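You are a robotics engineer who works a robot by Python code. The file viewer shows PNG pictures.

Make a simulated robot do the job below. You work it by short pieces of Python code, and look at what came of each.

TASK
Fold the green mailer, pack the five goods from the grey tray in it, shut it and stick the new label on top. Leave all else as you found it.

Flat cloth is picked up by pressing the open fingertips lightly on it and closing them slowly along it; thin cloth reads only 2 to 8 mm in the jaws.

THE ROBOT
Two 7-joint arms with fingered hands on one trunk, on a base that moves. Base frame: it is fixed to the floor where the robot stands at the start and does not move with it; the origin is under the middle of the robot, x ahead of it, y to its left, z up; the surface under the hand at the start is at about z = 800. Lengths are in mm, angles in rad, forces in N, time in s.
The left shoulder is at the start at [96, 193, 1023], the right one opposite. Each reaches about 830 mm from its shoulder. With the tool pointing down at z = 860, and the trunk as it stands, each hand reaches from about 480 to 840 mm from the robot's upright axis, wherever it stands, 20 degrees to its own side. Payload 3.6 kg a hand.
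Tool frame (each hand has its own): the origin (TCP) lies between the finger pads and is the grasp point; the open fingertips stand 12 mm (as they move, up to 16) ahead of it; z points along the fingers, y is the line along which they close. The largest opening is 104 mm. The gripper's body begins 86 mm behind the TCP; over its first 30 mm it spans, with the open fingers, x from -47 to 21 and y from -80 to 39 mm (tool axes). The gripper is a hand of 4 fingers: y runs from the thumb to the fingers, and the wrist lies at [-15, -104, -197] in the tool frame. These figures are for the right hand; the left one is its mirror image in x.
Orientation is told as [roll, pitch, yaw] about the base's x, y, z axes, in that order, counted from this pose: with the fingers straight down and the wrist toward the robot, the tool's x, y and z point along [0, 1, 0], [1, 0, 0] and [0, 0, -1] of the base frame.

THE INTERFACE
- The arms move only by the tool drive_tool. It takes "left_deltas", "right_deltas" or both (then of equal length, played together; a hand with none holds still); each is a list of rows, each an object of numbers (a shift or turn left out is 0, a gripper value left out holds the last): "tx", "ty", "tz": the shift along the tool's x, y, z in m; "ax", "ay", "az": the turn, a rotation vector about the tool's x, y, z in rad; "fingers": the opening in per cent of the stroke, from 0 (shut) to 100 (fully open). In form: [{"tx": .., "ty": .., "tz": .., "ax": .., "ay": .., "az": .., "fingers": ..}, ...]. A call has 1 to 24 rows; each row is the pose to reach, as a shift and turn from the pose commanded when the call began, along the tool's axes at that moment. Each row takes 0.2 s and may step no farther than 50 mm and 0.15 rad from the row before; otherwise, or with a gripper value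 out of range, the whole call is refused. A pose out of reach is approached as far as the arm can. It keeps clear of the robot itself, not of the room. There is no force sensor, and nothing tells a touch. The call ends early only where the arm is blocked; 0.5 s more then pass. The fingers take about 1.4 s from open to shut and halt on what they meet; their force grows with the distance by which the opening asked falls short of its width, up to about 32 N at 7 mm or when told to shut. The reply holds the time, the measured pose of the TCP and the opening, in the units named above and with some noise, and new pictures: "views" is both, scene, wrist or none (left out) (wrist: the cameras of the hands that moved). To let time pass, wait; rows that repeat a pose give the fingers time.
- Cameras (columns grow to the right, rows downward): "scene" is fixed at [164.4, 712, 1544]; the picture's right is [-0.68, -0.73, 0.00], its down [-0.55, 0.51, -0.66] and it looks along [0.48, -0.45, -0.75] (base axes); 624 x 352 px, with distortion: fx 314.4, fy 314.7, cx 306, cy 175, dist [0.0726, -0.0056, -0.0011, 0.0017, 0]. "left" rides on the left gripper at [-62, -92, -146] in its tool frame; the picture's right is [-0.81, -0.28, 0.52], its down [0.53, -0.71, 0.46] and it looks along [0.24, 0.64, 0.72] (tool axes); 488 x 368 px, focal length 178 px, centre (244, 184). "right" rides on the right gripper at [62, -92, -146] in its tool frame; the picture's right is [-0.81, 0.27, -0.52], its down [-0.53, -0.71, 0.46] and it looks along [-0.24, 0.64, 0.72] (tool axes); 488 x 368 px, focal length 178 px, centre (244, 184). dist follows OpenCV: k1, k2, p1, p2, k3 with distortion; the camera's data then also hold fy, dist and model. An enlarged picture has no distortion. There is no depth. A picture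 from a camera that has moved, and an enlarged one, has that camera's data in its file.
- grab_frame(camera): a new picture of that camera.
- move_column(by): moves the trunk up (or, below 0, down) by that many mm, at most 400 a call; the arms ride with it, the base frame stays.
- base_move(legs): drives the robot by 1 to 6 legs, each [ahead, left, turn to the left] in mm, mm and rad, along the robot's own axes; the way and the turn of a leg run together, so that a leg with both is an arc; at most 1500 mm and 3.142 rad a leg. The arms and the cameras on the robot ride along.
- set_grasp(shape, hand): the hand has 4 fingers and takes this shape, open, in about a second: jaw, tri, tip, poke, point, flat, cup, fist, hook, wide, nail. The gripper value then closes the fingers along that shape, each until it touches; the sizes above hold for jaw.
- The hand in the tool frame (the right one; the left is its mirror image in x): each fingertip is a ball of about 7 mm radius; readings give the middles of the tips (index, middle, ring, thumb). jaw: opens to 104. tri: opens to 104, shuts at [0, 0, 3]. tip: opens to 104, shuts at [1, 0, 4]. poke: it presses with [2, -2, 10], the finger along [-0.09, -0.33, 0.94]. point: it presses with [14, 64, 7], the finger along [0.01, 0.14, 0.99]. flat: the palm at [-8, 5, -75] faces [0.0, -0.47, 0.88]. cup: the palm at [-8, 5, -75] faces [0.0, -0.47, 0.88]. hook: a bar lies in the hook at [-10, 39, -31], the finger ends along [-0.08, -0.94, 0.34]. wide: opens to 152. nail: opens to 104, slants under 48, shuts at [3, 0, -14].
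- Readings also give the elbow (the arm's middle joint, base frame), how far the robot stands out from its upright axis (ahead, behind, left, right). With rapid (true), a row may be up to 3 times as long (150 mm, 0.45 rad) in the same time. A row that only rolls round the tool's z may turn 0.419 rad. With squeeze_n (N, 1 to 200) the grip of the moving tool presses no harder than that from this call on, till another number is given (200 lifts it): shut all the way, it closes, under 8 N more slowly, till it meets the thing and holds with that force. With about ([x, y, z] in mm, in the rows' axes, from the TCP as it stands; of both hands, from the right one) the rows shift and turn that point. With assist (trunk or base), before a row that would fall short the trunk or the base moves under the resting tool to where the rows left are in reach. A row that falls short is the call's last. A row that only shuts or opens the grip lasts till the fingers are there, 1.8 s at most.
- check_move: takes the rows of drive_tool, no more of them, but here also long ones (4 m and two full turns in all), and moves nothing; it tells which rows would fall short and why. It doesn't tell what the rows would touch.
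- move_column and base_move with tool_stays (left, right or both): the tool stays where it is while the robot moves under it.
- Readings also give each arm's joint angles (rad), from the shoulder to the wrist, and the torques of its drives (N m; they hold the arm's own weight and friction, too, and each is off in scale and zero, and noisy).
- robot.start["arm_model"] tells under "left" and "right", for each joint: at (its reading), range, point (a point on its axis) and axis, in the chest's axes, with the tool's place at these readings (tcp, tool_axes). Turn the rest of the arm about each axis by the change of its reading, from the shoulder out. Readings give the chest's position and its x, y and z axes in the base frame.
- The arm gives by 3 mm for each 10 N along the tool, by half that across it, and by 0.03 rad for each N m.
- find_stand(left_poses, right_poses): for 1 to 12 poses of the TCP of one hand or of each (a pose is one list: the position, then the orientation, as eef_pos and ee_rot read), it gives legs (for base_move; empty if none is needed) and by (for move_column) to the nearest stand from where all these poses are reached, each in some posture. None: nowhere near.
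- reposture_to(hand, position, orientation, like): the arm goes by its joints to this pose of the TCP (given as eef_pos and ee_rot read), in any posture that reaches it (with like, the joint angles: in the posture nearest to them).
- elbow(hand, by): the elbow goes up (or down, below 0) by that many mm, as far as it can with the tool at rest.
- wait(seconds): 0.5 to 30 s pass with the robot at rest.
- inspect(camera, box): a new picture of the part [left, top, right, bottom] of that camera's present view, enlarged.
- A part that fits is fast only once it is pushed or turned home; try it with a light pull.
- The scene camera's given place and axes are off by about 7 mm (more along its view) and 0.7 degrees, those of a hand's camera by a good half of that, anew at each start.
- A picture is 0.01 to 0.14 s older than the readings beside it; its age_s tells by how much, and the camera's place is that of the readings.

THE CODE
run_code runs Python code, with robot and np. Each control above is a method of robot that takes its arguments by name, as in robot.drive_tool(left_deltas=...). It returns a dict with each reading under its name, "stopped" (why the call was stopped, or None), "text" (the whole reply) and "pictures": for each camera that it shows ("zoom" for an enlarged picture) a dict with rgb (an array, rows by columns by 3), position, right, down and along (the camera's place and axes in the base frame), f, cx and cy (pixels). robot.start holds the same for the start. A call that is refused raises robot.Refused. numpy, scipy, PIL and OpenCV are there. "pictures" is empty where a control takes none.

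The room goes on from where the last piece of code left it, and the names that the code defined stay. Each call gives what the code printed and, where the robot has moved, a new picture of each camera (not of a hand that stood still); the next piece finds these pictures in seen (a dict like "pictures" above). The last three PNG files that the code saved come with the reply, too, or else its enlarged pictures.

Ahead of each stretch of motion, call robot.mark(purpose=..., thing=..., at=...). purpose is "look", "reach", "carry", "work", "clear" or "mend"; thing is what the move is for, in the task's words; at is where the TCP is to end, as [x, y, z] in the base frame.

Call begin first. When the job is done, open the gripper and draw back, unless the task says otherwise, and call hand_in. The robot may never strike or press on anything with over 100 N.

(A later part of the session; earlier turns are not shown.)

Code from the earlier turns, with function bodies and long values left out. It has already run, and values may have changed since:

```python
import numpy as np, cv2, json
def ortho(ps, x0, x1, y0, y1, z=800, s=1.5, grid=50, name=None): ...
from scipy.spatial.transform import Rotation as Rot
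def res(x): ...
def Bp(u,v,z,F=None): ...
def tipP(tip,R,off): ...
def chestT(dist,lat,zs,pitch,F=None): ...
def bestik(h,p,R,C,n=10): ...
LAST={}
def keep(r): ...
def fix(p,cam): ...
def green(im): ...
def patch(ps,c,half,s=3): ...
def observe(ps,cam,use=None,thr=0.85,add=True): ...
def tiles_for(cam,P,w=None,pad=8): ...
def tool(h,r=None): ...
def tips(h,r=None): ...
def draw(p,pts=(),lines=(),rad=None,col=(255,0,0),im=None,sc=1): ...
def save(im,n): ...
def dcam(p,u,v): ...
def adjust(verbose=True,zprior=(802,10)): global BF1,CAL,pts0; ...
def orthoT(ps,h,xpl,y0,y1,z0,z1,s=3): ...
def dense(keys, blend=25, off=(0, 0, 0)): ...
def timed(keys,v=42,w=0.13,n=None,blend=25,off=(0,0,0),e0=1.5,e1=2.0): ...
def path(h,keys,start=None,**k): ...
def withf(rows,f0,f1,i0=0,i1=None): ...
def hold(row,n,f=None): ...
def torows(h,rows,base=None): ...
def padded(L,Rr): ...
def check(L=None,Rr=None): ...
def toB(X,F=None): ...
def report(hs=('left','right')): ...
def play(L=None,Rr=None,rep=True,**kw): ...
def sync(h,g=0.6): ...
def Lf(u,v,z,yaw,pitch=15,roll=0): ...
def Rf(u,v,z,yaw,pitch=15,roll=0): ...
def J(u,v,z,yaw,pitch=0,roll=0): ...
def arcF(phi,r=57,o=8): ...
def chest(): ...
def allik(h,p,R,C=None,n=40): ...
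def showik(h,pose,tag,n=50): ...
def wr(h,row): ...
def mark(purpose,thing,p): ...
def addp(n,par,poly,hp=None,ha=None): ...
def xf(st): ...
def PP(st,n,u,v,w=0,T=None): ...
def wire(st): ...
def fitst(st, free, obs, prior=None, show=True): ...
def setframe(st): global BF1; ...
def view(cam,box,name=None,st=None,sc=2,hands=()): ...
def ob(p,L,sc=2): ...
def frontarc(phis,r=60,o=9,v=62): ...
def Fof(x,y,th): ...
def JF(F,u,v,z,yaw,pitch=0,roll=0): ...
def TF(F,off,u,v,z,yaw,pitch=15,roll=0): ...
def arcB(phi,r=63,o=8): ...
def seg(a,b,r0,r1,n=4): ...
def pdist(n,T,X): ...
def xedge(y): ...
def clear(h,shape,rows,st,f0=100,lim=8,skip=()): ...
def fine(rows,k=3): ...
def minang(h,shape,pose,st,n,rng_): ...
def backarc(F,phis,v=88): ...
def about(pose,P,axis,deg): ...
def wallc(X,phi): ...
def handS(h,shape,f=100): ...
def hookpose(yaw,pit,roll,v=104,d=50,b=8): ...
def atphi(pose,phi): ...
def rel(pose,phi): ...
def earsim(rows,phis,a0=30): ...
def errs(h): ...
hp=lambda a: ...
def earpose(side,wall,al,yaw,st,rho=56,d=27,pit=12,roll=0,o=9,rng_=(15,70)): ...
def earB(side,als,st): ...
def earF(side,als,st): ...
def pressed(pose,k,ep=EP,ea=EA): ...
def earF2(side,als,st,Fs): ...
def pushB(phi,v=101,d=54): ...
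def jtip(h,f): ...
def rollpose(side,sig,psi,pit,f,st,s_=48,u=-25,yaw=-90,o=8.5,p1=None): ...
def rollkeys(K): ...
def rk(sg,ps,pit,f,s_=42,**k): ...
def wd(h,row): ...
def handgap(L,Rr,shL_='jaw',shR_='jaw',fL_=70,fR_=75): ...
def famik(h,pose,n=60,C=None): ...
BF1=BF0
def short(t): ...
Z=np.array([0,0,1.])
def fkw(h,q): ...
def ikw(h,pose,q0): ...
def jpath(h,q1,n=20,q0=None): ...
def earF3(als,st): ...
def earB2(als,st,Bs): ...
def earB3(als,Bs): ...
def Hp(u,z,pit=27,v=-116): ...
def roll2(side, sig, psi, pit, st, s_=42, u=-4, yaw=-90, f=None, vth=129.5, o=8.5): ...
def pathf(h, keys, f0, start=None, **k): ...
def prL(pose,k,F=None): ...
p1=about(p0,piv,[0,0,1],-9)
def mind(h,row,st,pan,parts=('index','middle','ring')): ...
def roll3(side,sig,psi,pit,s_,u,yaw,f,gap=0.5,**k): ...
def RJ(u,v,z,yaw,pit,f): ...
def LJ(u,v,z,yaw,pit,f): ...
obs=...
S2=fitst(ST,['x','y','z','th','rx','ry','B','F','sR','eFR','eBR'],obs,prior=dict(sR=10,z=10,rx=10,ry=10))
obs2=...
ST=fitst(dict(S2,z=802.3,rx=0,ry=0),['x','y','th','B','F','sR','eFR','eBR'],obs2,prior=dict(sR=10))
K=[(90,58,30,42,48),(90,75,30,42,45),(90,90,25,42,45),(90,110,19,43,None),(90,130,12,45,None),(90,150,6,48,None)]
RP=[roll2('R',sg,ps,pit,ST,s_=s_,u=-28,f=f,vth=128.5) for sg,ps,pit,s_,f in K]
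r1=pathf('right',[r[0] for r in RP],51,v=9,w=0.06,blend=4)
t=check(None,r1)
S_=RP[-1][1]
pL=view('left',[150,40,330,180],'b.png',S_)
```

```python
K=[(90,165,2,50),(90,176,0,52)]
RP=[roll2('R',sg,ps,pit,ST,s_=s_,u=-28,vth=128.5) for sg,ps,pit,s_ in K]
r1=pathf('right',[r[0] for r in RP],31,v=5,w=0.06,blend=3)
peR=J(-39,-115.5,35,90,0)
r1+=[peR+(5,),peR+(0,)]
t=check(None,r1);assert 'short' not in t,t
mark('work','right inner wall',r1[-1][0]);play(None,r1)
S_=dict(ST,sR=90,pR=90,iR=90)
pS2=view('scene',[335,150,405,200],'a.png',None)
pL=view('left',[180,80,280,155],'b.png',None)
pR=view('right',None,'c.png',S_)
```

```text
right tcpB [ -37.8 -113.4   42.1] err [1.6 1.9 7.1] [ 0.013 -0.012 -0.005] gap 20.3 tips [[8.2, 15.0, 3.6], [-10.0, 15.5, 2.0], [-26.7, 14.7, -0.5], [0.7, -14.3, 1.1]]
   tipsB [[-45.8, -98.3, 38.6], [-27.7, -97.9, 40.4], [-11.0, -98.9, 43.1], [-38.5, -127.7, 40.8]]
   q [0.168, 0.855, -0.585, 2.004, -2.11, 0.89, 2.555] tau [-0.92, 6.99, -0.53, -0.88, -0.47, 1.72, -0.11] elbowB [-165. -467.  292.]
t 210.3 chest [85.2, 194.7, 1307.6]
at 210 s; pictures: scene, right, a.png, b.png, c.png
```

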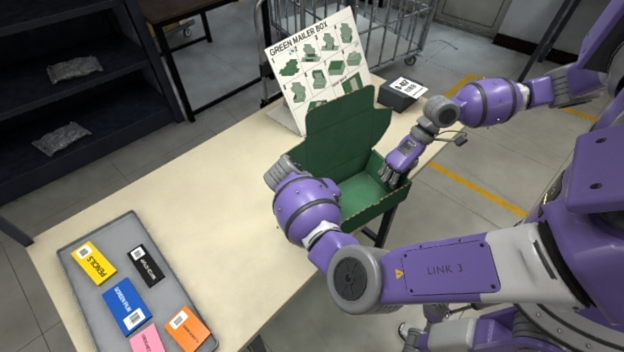

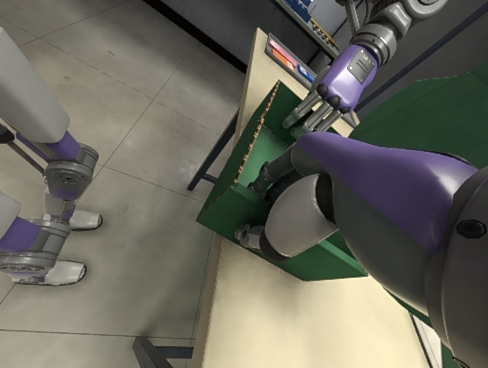

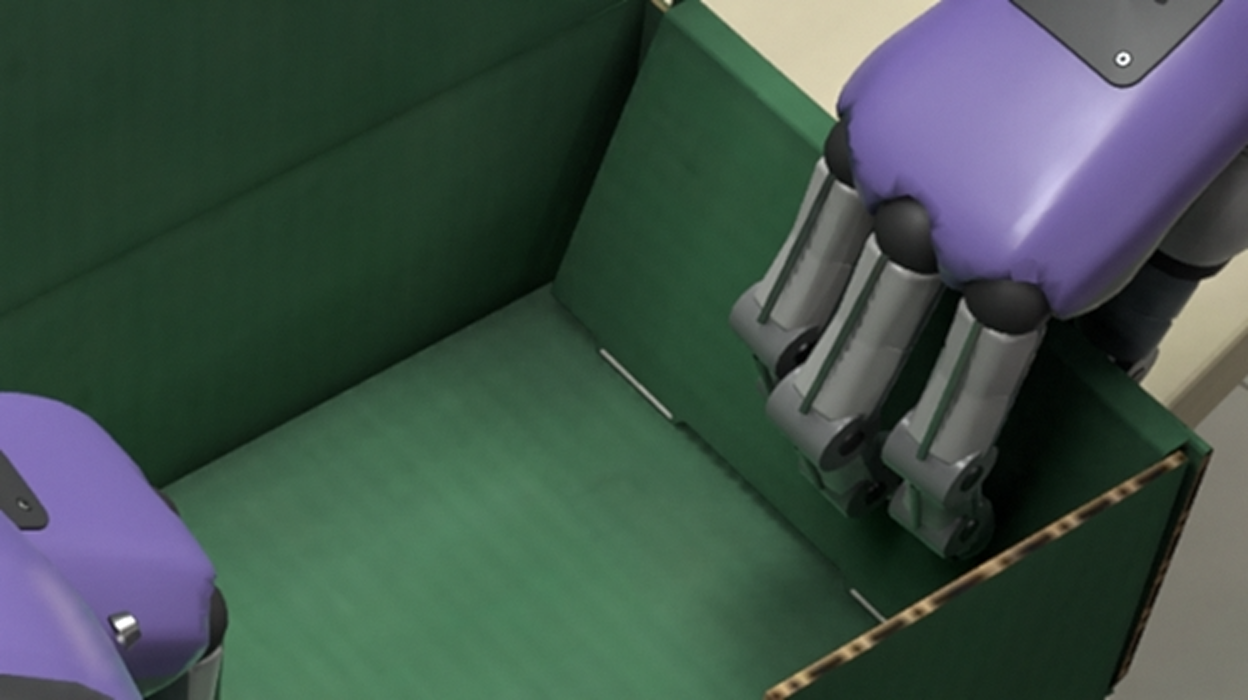

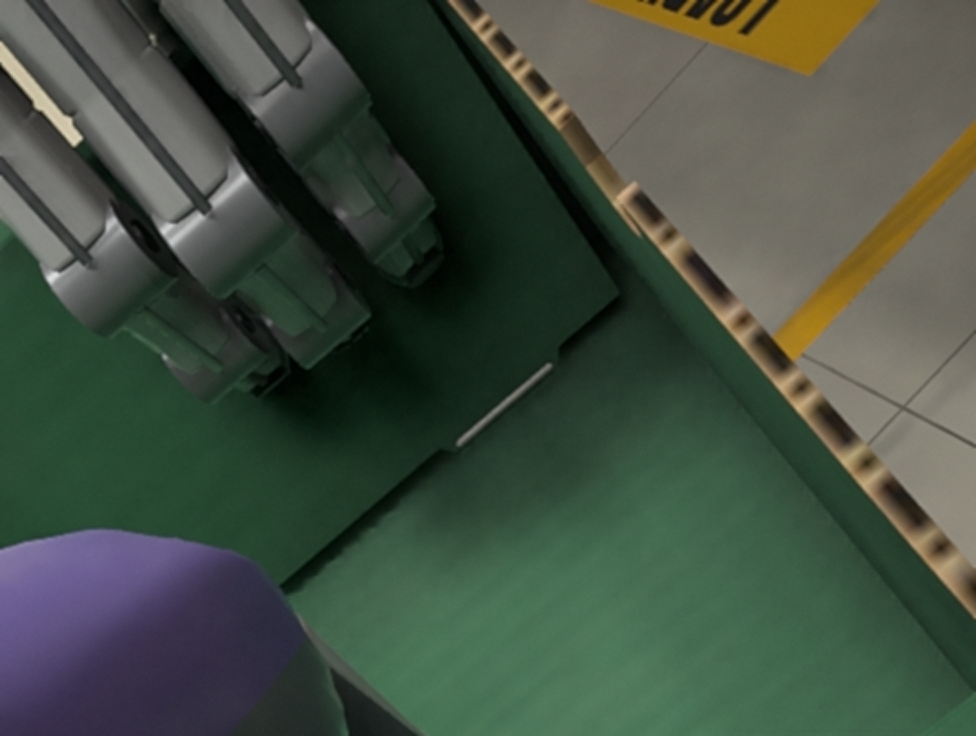

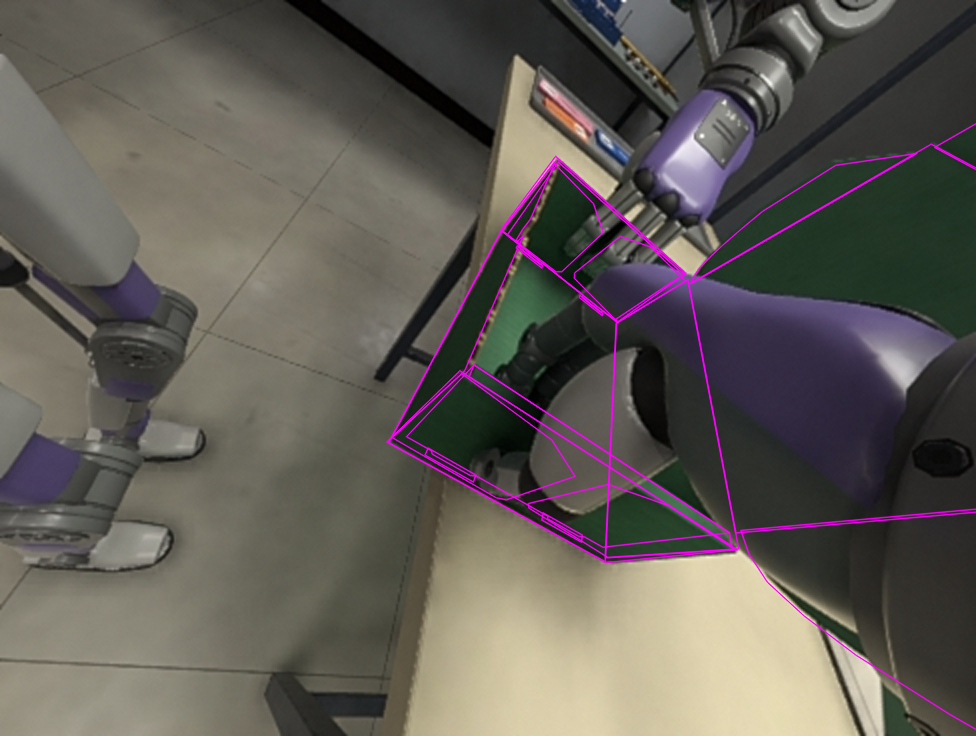

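```python
r1=[J(-39,-115.5,z,90,0)+(0,) for z in(39,42,44,44,44)]
mark('work','right inner wall',r1[-1][0]);play(None,r1)
pS2=view('scene',[335,150,405,200],'a.png',None)
pL=view('left',[180,80,280,155],'b.png',None)
```

```text
right tcpB [ -39.9 -117.    44.4] err [-1.1 -1.3  0.4] [ 0.    -0.003 -0.   ] gap 12.0 tips [[0.9, 9.9, 1.8], [-11.8, 10.6, 1.8], [-26.8, 11.3, -1.0], [-2.0, -7.4, -0.6]]
   tipsB [[-40.8, -107.1, 42.6], [-28.1, -106.4, 42.6], [-13.1, -105.7, 45.5], [-37.9, -124.4, 45.0]]
   q [0.166, 0.864, -0.581, 2.014, -2.11, 0.908, 2.564] tau [11.46, 4.5, 7.29, 4.36, 0.05, -0.8, -0.01] elbowB [-165. -471.  291.]
t 211.7 chest [85.0, 194.3, 1309.4]
at 212 s; pictures: scene, right, a.png, b.png
```

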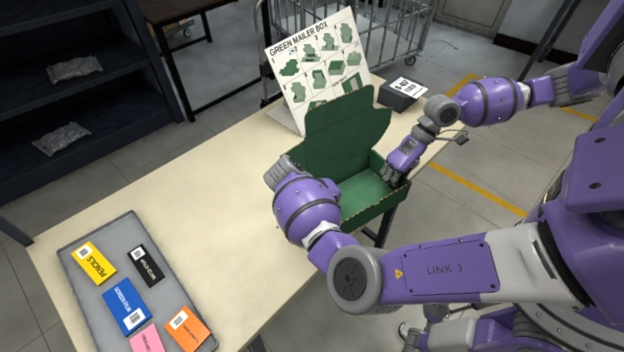

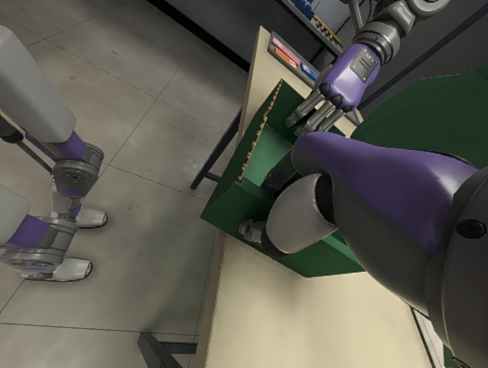

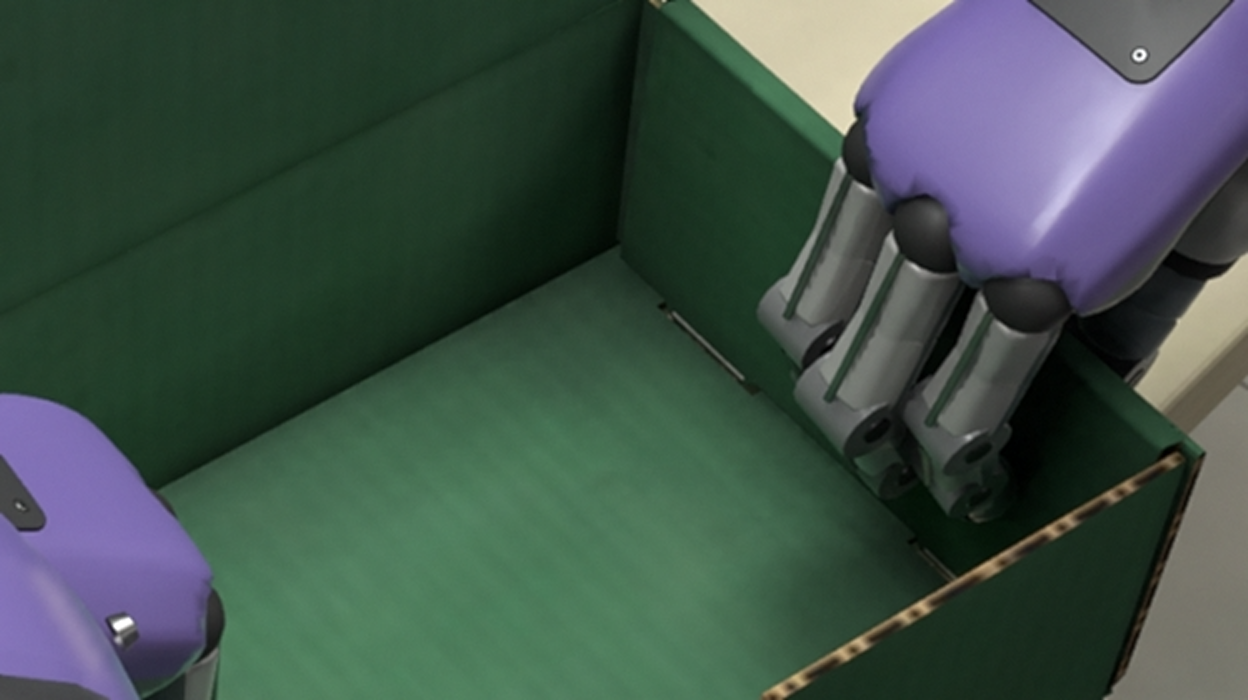

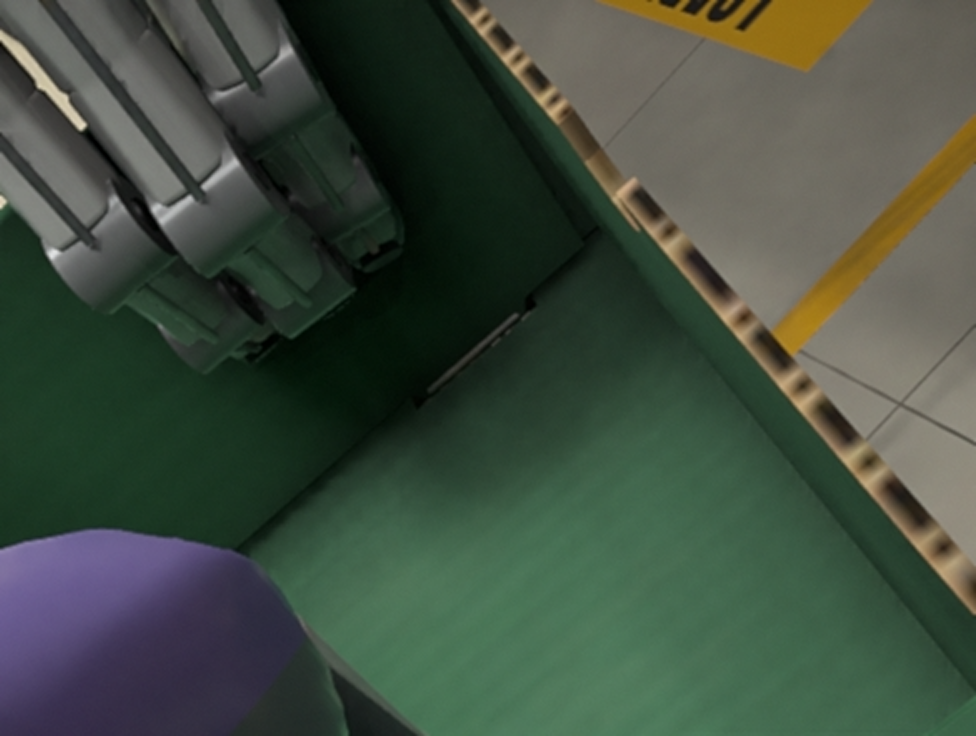

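```python
def prR(pose,k):
    ax=pose[1][:,0]*np.array([1,1,0])
    return (pose[0]-Z*11.5*k,Rot.from_rotvec(ax*0.036*k).as_matrix()@pose[1],0)
pR0=J(-39,-116,42.5,90,0)
print(toB(prR(pR0,1)[0]+prR(pR0,1)[1]@[0,100,0])-toB(prR(pR0,1)[0]))
mark('work','right inner wall, press its top down',prR(pR0,1)[0]);play(None,[prR(pR0,k) for k in(0.3,0.7,1.0)])
pS2=view('scene',[335,150,405,200],'a.png',None)
pL=view('left',[180,80,280,155],'b.png',None)
TS=[fix(p,'scene') for p in tiles_for('scene',[[400,690,800],[400,930,800],[900,690,800],[900,930,800]])]
o=ortho(TS,400,900,690,930,z=818,s=2.2,grid=50,name='c.png')
```

```text
[ 0.         99.935207   -3.59922245]
right tcpB [ -39.4 -116.7   40.1] err [-0.6 -0.6  9.1] [ 0.012 -0.003  0.007] gap 12.1 tips [[2.3, 9.1, 1.4], [-11.8, 10.6, 1.8], [-27.6, 9.4, -0.4], [-0.9, -9.3, 1.3]]
   tipsB [[-41.8, -107.7, 38.5], [-27.7, -106.1, 38.1], [-11.9, -107.1, 40.3], [-38.5, -126.1, 39.0]]
   q [0.183, 0.846, -0.595, 2.002, -2.131, 0.937, 2.573] tau [3.33, 4.79, 1.31, -1.56, -1.21, 0.06, -0.19] elbowB [-164. -462.  290.]
t 212.6 chest [85.2, 194.1, 1308.7]
at 213 s; pictures: scene, a.png, b.png, c.png
```

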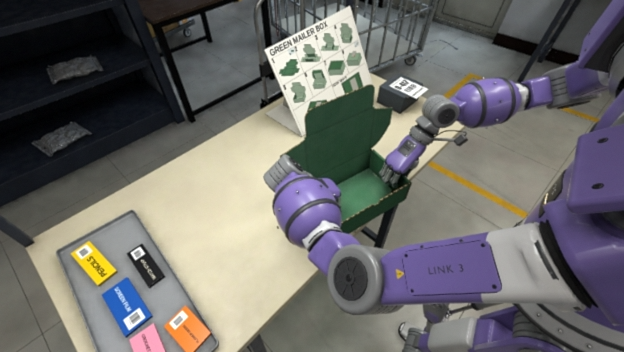

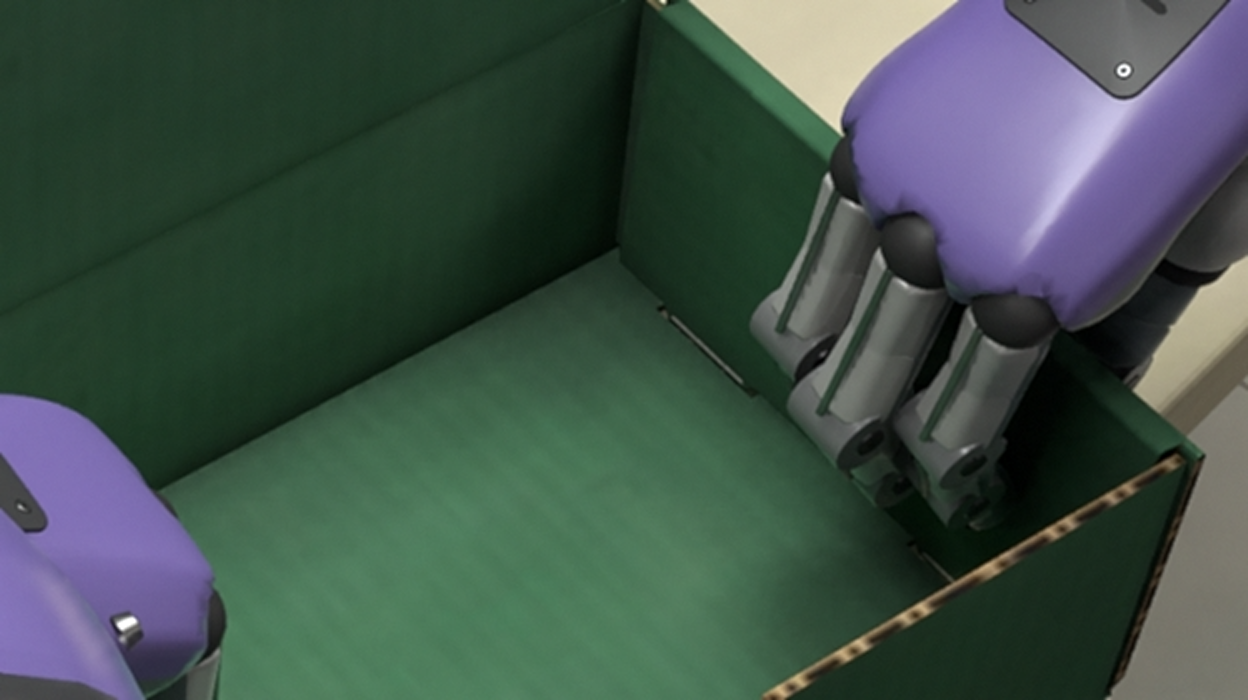

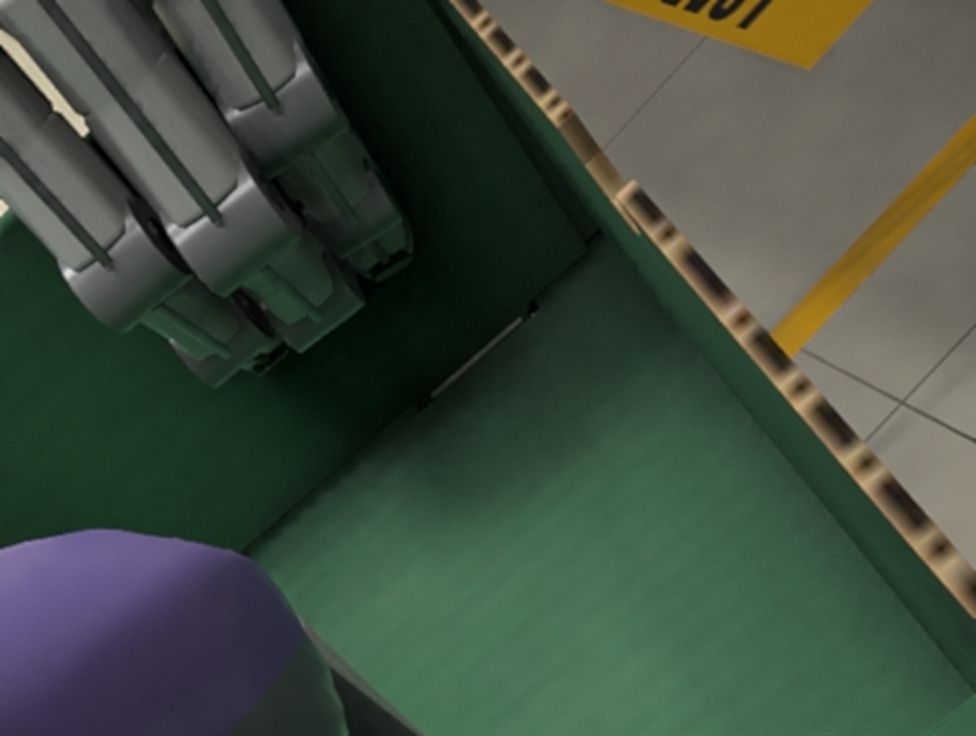

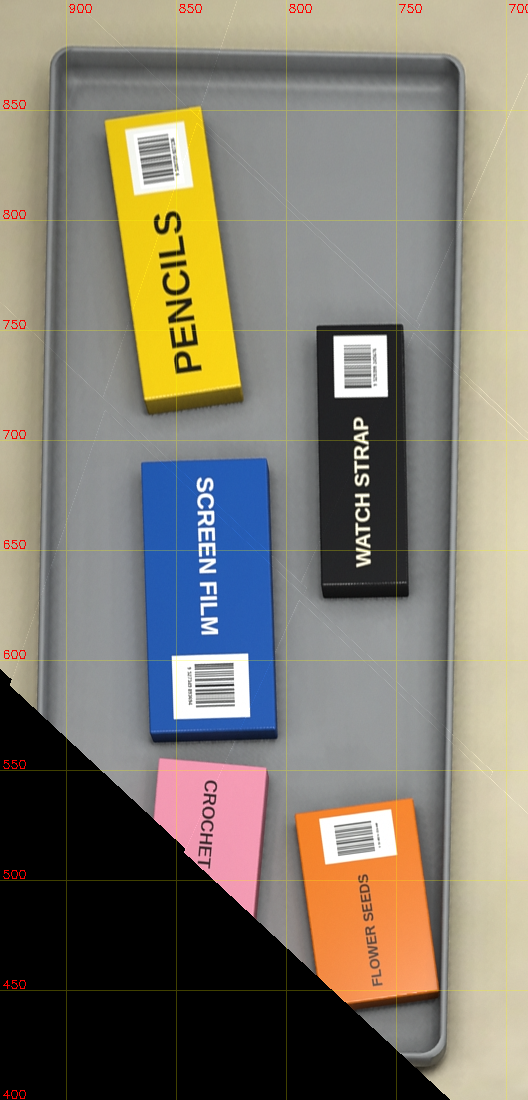

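```python
ST.update(sR=90,pR=90,iR=90)
pL=view('left',None,None);pR=view('right',None,None)
bx,by,bh=LAST['robot x, y, heading'];a_=np.array([np.cos(bh),np.sin(bh),0]);l_=np.array([-np.sin(bh),np.cos(bh),0]);o_=np.array([bx,by,0])
def grid(lat):
    return [[o_+a_*d+l_*lat+Z*z for z in np.linspace(0,1000,11)] for d in(0,100,200,300)]+[[o_+a_*d+l_*lat+Z*z for d in(0,100,200,300)] for z in(400,600,800)]
save(draw(pL,lines=grid(110),sc=2,col=(255,255,0)),'b.png');save(draw(pR,lines=grid(-110),sc=2,col=(255,255,0)),'c.png')
g=fix(robot.grab_frame(camera='scene')['pictures']['scene'],'scene')
print(robot.start['text'][:1500])
```

```text
time: 0.0
left_eef_pos: [357.0, 481.0, 1021.5]
left_ee_rot: [0.0, 0.001, 0.0]
left_finger_gap: 103.7
left_shape: jaw
left_fingertips: [[-6.1, 57.9, 3.3], [10.7, 59.5, 4.0], [27.6, 60.4, 0.8], [0.2, -59.1, 2.3]]
left_joint angles: [0.264, 1.351, 1.332, 1.911, 1.562, -1.89, 0.134]
left_joint torques: [3.58, 13.24, 4.62, -1.12, 0.04, 0.7, 0.0]
left_elbow: [89.1, 500.5, 980.6]
right_eef_pos: [480.4, 69.2, 975.1]
right_ee_rot: [-0.002, 0.0, 0.0]
right_finger_gap: 103.7
right_shape: jaw
right_fingertips: [[6.1, 58.6, 2.8], [-10.9, 59.2, 4.5], [-27.8, 58.5, -0.3], [-0.1, -58.8, 2.7]]
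right_joint angles: [2.297, 0.147, -1.157, 1.881, -2.051, 2.0, -1.632]
right_joint torques: [21.32, 0.3, 9.71, -0.88, -0.55, 0.2, 0.04]
right_elbow: [406.3, -211.3, 1059.9]
trunk travel left (down, up): [-250.0, 286.0]
robot x, y, heading: [0.6, -0.1, 0.002]
stands out: [556.0, 292.0, 580.0, 278.0]
chest position: [80.1, 0.1, 1034.8]
chest axes: [[0.8012, 0.0, -0.5984], [0.0, 1.0, 0.0], [0.5984, 0.0, 0.8012]]
at 213 s; pictures: b.png, c.png
```

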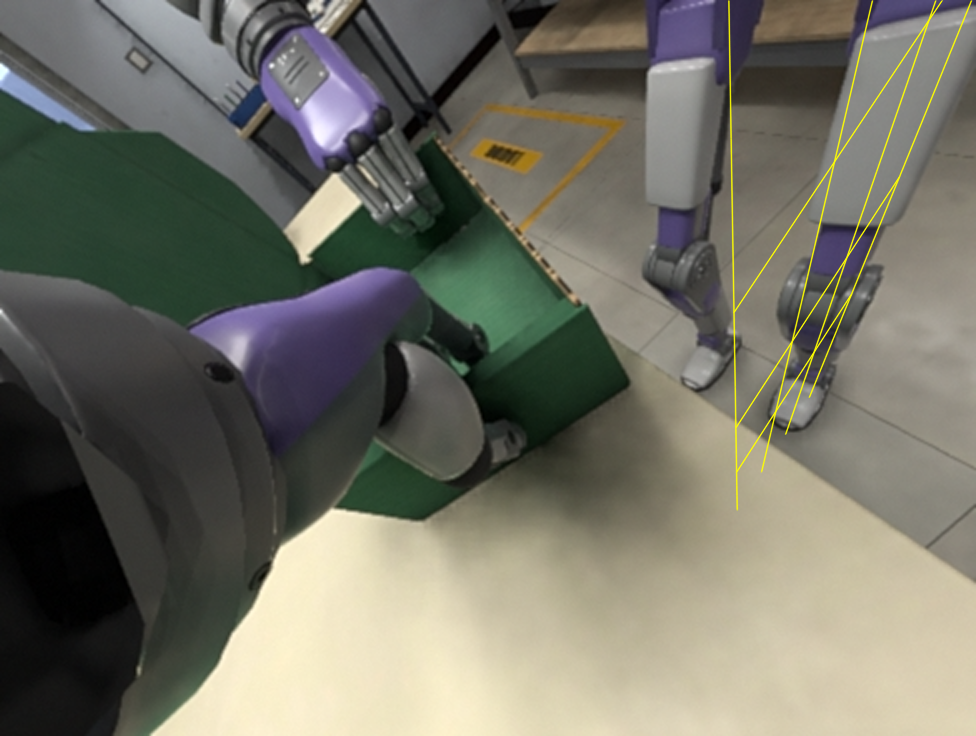

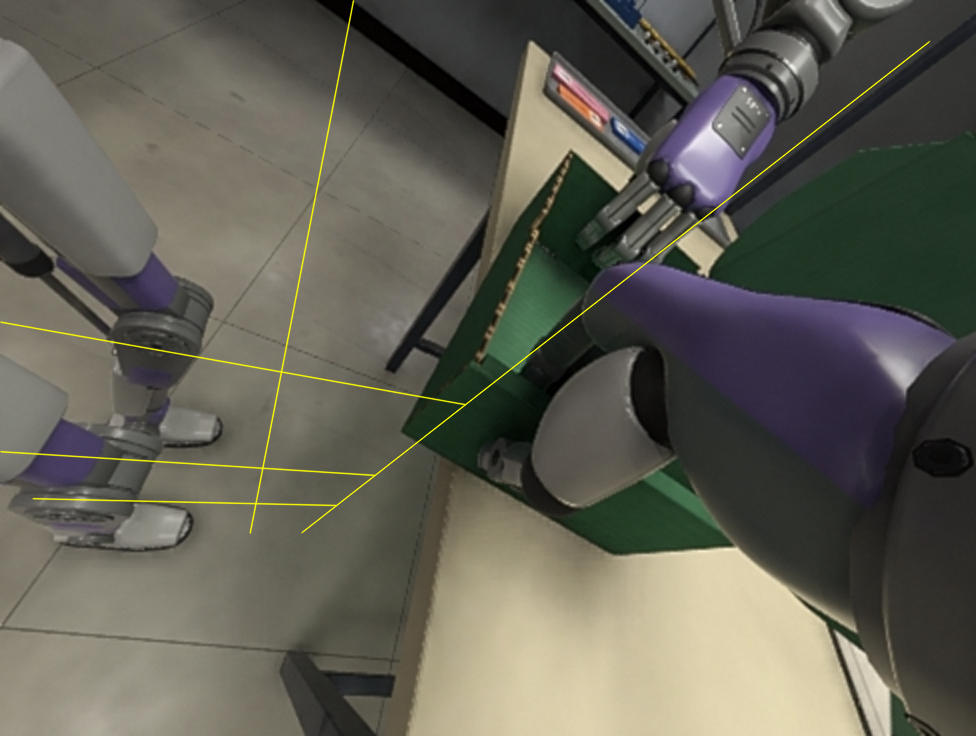

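```python
F3=Fof(535,320,0)
def mv(pose,Fa,Fb,dz=0):
    Q=np.array([Fb[1],Fb[2],Z]).T@np.array([Fa[1],Fa[2],Z]);return Fb[0]+Q@(pose[0]-Fa[0])+Z*dz,Q@pose[1]
L0=(p1[0].copy(),p1[1]);R0=J(-39,-116,41,90,0)
print(toB(L0[0]),toB(R0[0]))
ts=np.array([.03,.12,.28,.5,.72,.88,.97,1,1]);dz=[4,8,9,9,9,7,3,0,-1]
Fs=[Fof(ST['x']+t*(535-ST['x']),ST['y']+t*(320-ST['y']),ST['th']*(1-t)) for t in ts]
rowsL=[prL(L0,0.5),prL(L0,0)]+[mv(L0,BF1,F,d)+(0,) for F,d in zip(Fs,dz)]
rowsR=[prR(R0,0.45),prR(R0,0)]+[mv(R0,BF1,F,d)+(0,) for F,d in zip(Fs,dz)]
t=check(rowsL,rowsR);print(t);assert 'short' not in t
mark('carry','green mailer',rowsL[-1][0]);play(rowsL,rowsR)
mark('clear','green mailer side walls',rowsL[-1][0]);play([rowsL[-1][:2]+(36,)],[rowsR[-1][:2]+(36,)])
S2=dict(ST,x=535,y=320,th=0)
pS2=view('scene',[230,100,400,250],'a.png',S2)
pL=view('left',[150,40,330,180],'b.png',None);pR=view('right',[200,60,380,200],'c.png',None)
```

```text
[ -9.25810305 121.64723378  38.5       ] [ -39. -116.   41.]
every row is in reach
left tcpB [ 16.8 209.6  39.7] err [-1.3 -1.   2.2] [-0.002 -0.002  0.001] gap 10.0 tips [[-7.4, 9.9, 3.0], [10.3, 10.6, 2.1], [28.7, 8.6, 0.9], [-4.2, -8.2, 0.2]]
   tipsB [[10.5, 199.0, 36.7], [28.2, 200.1, 37.6], [46.3, 204.0, 38.9], [11.8, 217.3, 39.5]]
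   q [1.002, 0.337, -0.805, 0.789, 1.431, -1.443, -1.738] tau [14.21, -1.05, 3.32, 2.41, 1.12, 0.04, -0.03] elbowB [-249.  253.  313.]
right tcpB [ 27.  -28.   40.9] err [-0.3  0.5  0.9] [0.002 0.002 0.008] gap 11.2 tips [[1.2, 10.5, 1.3], [-11.8, 10.6, 1.8], [-26.7, 10.1, 0.0], [-1.3, -8.3, 0.4]]
   tipsB [[24.0, -17.9, 39.6], [36.8, -15.6, 39.1], [51.6, -13.5, 40.9], [29.7, -36.0, 40.5]]
   q [0.546, 0.583, -0.696, 1.646, -2.005, 1.105, 2.32] tau [14.59, 2.34, 6.13, 3.74, 0.04, -0.81, 0.09] elbowB [-105. -367.  260.]
t 215.2 chest [89.3, 197.2, 1305.1]
left tcpB [ 16.4 210.4  39.7] err [-1.6 -0.1  2.2] [-0.002  0.     0.003] gap 37.7 tips [[-6.6, 26.1, 3.7], [11.3, 24.8, 4.1], [27.0, 26.1, -0.5], [-0.2, -27.0, 3.4]]
   tipsB [[12.6, 183.8, 36.1], [30.2, 187.0, 35.6], [46.0, 187.3, 40.3], [13.4, 237.3, 36.2]]
   q [0.997, 0.342, -0.805, 0.803, 1.431, -1.442, -1.728] tau [16.05, 1.67, 4.26, 2.53, 0.59, -0.07, -0.02] elbowB [-253.  254.  312.]
right tcpB [ 28.  -27.8  39.5] err [ 0.7  0.6 -0.5] [-0.001 -0.001  0.002] gap 37.5 tips [[6.4, 26.6, 3.9], [-10.6, 25.1, 4.1], [-27.4, 25.5, -0.2], [0.4, -27.4, 3.4]]
   tipsB [[17.3, -2.6, 35.6], [34.3, -1.3, 35.4], [50.8, 1.9, 39.7], [32.1, -54.8, 36.1]]
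   q [0.543, 0.583, -0.698, 1.642, -2.011, 1.1, 2.323] tau [15.77, 2.93, 7.08, 4.12, 0.28, -0.17, 0.01] elbowB [-108. -364.  259.]
t 217.8 chest [89.6, 196.3, 1305.6]
at 218 s; pictures: scene, right, left, a.png, b.png, c.png
```

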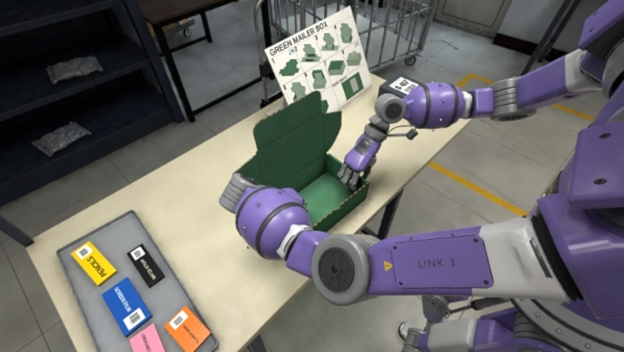

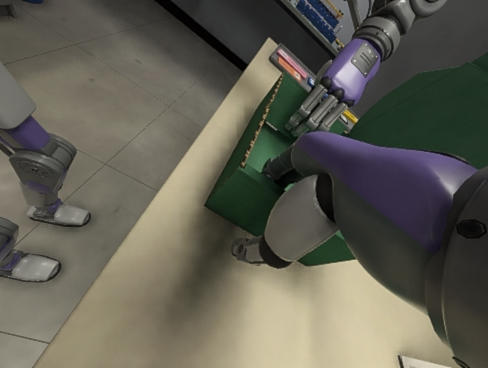

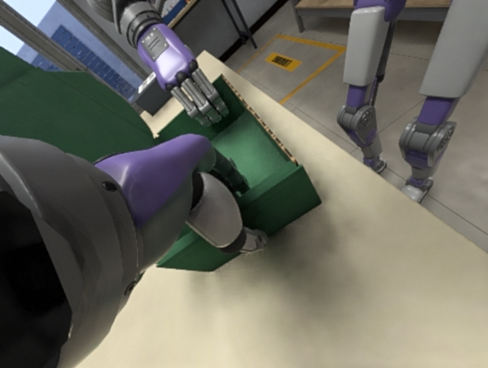

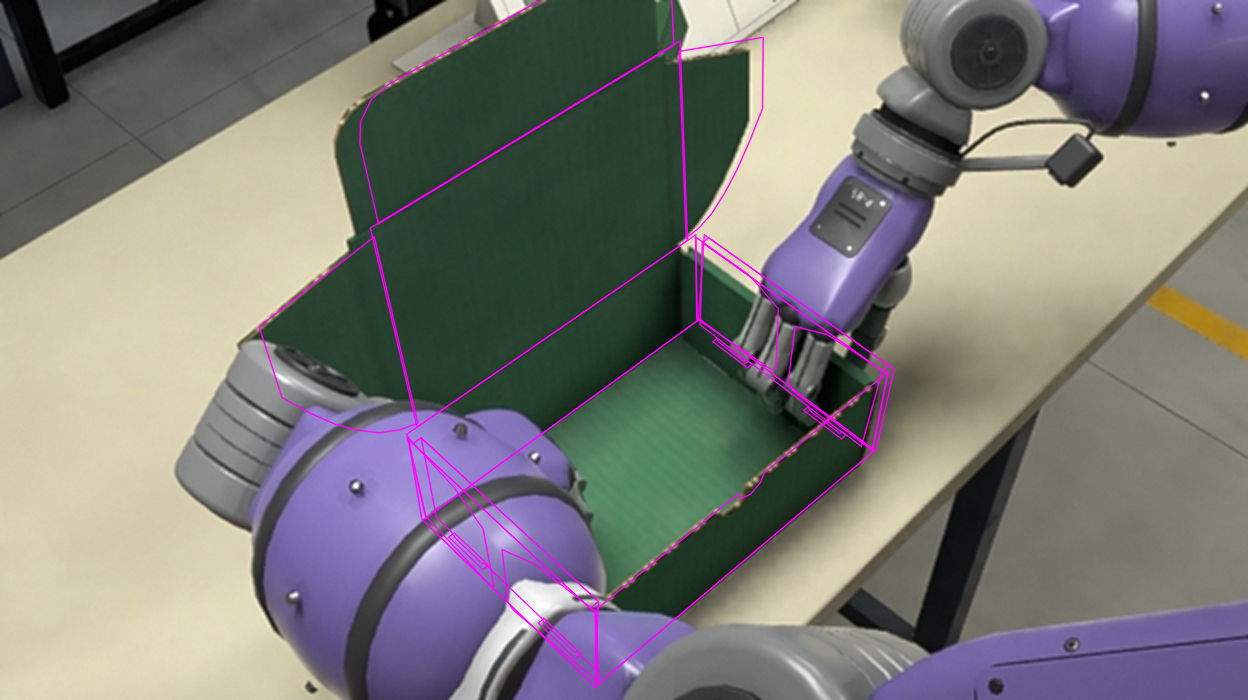

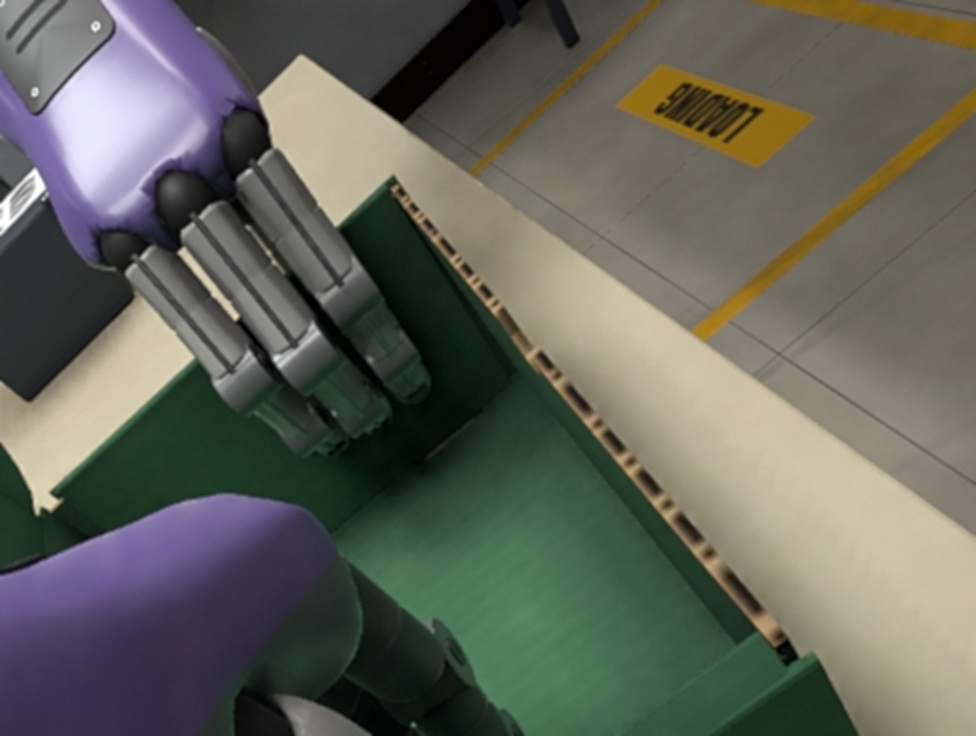

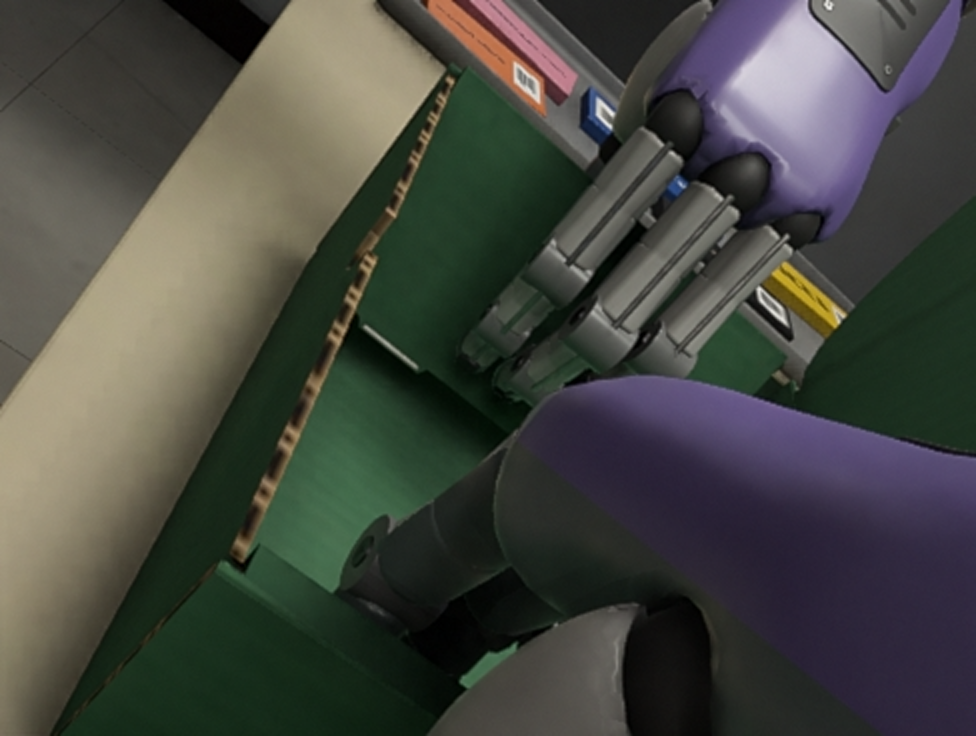

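```python
def bright(p,name,g=0.6,sc=2):
    im=np.clip((p['rgb'].astype(float)/255)**g*255*1.15,0,255).astype(np.uint8);save(cv2.resize(im,None,fx=sc,fy=sc,interpolation=cv2.INTER_CUBIC),name)
obs=ob(pS2,[(749,49,'fR',272.3,-178),(748,119,'fR',220.4,-178),(239,344,'fL',272.3,178),(690,248,'sR',77.5,-199.3),(880,380,'sR',-77.5,-199.3),(862,455,'base',-77.5,-120),(681,333,'base',75,-113)])+ob(pL,[(393,177,'sR',-77.5,-199.3),(815,655,'sL',-77.5,199.3),(53,493,'sR',77.5,-199.3)])+ob(pR,[(219,563,'sR',-77.5,-199.3),(450,63,'sL',-77.5,199.3)])
ST=fitst(S2,['x','y','th','B','sL','fL','fR'],obs,prior=dict(fL=3,fR=3,sL=5));setframe(ST);report()
bright(view('left',[215,105,260,139]),'b.png');bright(view('scene',[318,168,352,188]),'a.png');bright(view('right',[255,105,305,143]),'c.png')
```

```text
{'x': 534.4, 'y': 333.3, 'th': 0.1, 'B': 86.0, 'sL': 86.1, 'fL': -10.8, 'fR': 0.9} res [0.9 0.7 0.4 2.  0.8 4.9 2.  2.9 0.3 3.8 1.5 0.6]
left tcpB [-10.1 108.2  39.7] err [-1.6 -0.1  2.2] [-0.002  0.     0.003] gap 37.7 tips [[-6.6, 26.1, 3.7], [11.3, 24.8, 4.1], [27.0, 26.1, -0.5], [-0.2, -27.0, 3.4]]
   tipsB [[-18.3, 82.5, 36.1], [-0.3, 82.8, 35.6], [15.3, 80.5, 40.3], [-8.7, 135.2, 36.2]]
   q [0.997, 0.342, -0.805, 0.803, 1.431, -1.442, -1.728] tau [16.05, 1.67, 4.26, 2.53, 0.59, -0.07, -0.02] elbowB [-268.  196.  312.]
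right tcpB [ -37.8 -128.7   39.5] err [ 0.7  0.6 -0.5] [-0.001 -0.001  0.002] gap 37.5 tips [[6.4, 26.6, 3.9], [-10.6, 25.1, 4.1], [-27.4, 25.5, -0.2], [0.4, -27.4, 3.4]]
   tipsB [[-44.3, -102.1, 35.6], [-27.3, -103.6, 35.4], [-10.5, -103.1, 39.7], [-38.2, -156.1, 36.1]]
   q [0.543, 0.583, -0.698, 1.642, -2.011, 1.1, 2.323] tau [15.77, 2.93, 7.08, 4.12, 0.28, -0.17, 0.01] elbowB [-228. -438.  259.]
t 217.8 chest [89.6, 196.3, 1305.6]
at 218 s; pictures: b.png, a.png, c.png
```

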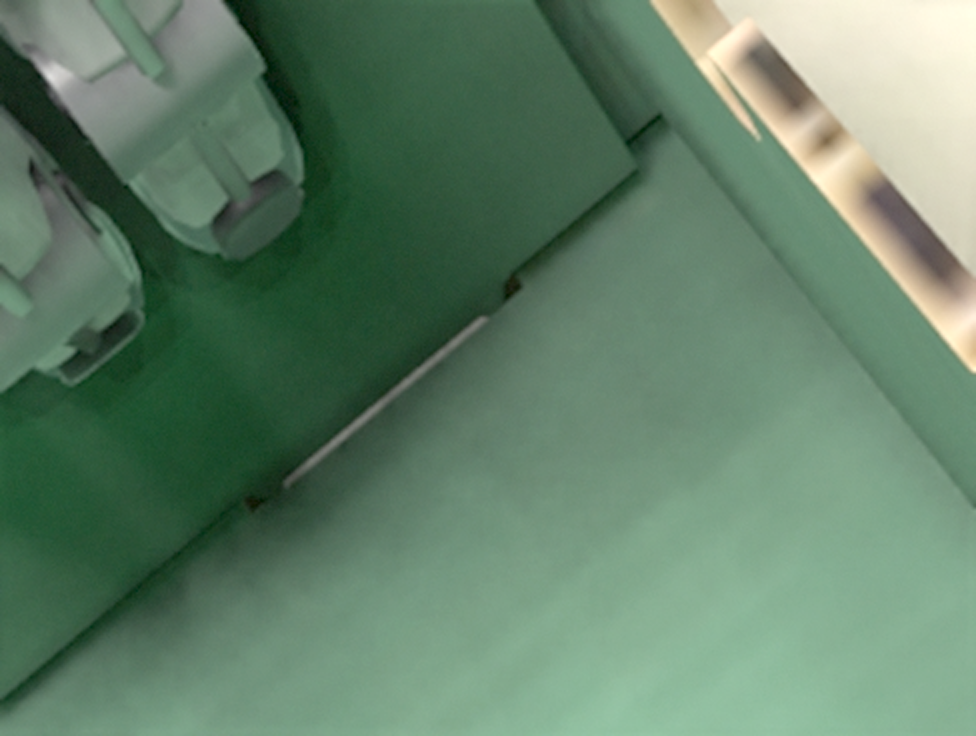

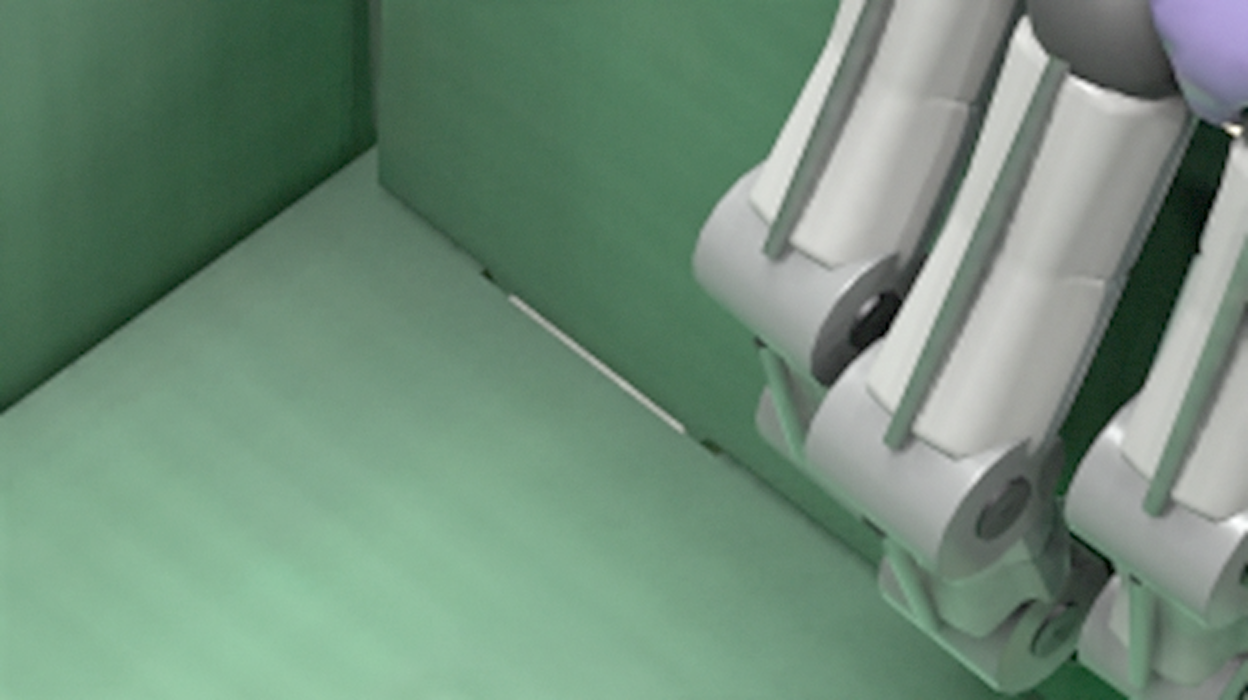

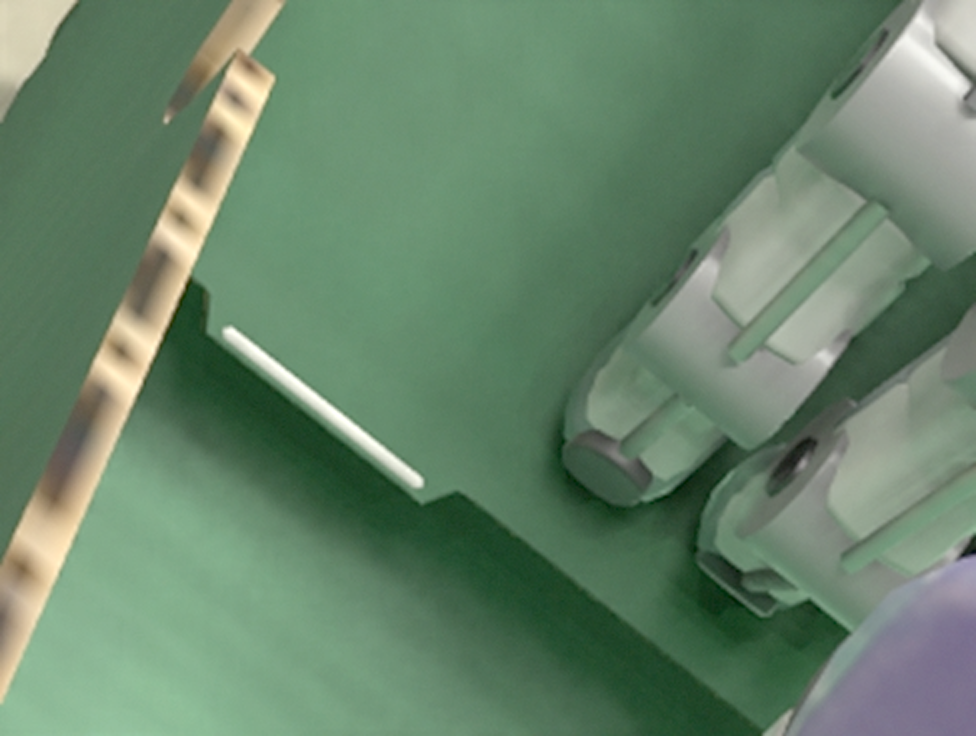

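```python
def LP(z,pit,v=116.): return J(-10,v,z,-90,pit)
c1=[LP(40,3,110.5)+(28,),LP(40.5,6,113)+(18,),LP(41,9,115)+(8,),LP(41.5,10)+(0,),LP(41.5,10)+(0,),LP(41.5,10)+(0,)]
c2=[LP(38,5)+(0,),LP(35,-1)+(0,),LP(33,-7)+(0,),LP(32,-13)+(0,),LP(32,-14)+(0,)]
t=check(c1+c2);print(t);assert 'short' not in t
mark('mend','left inner wall',c1[-1][0]);play(c1)
bright(view('right',[250,95,300,133]),'b.png')
assert LAST['left_fingertips'][1][1]-LAST['left_fingertips'][3][1]<21.5,'not home'
mark('work','left inner wall, pull it down into its slots',c2[-1][0]);play(c2)
bright(view('right',[250,95,300,133]),'c.png')
```

```text
every row is in reach
left tcpB [-11.5 115.6  42.8] err [-1.5 -0.4  1.3] [ 0.004 -0.002 -0.   ] gap 20.3 tips [[-5.0, 12.5, 1.9], [10.6, 13.9, 2.1], [26.7, 17.5, -0.3], [-0.6, -8.7, 0.7]]
   tipsB [[-16.5, 103.0, 43.0], [-0.9, 101.5, 43.1], [15.2, 98.4, 46.1], [-12.1, 124.1, 40.6]]
   q [1.009, 0.326, -0.71, 0.623, 1.546, -1.489, -1.869] tau [15.3, 1.2, 3.56, 2.24, 0.93, -0.23, -0.05] elbowB [-262.  194.  318.]
t 219.5 chest [89.7, 196.4, 1305.6]
Traceback (most recent call last):
  File "code139", line 8, in <module>
    assert LAST['left_fingertips'][1][1]-LAST['left_fingertips'][3][1]<21.5,'not home'
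           ^^^^^^^^^^^^^^^^^^^^^^^^^^^^^^^^^^^^^^^^^^^^^^^^^^^^^^^^^^^^^^^^
AssertionError: not home
at 219 s; pictures: scene, left, b.png
```

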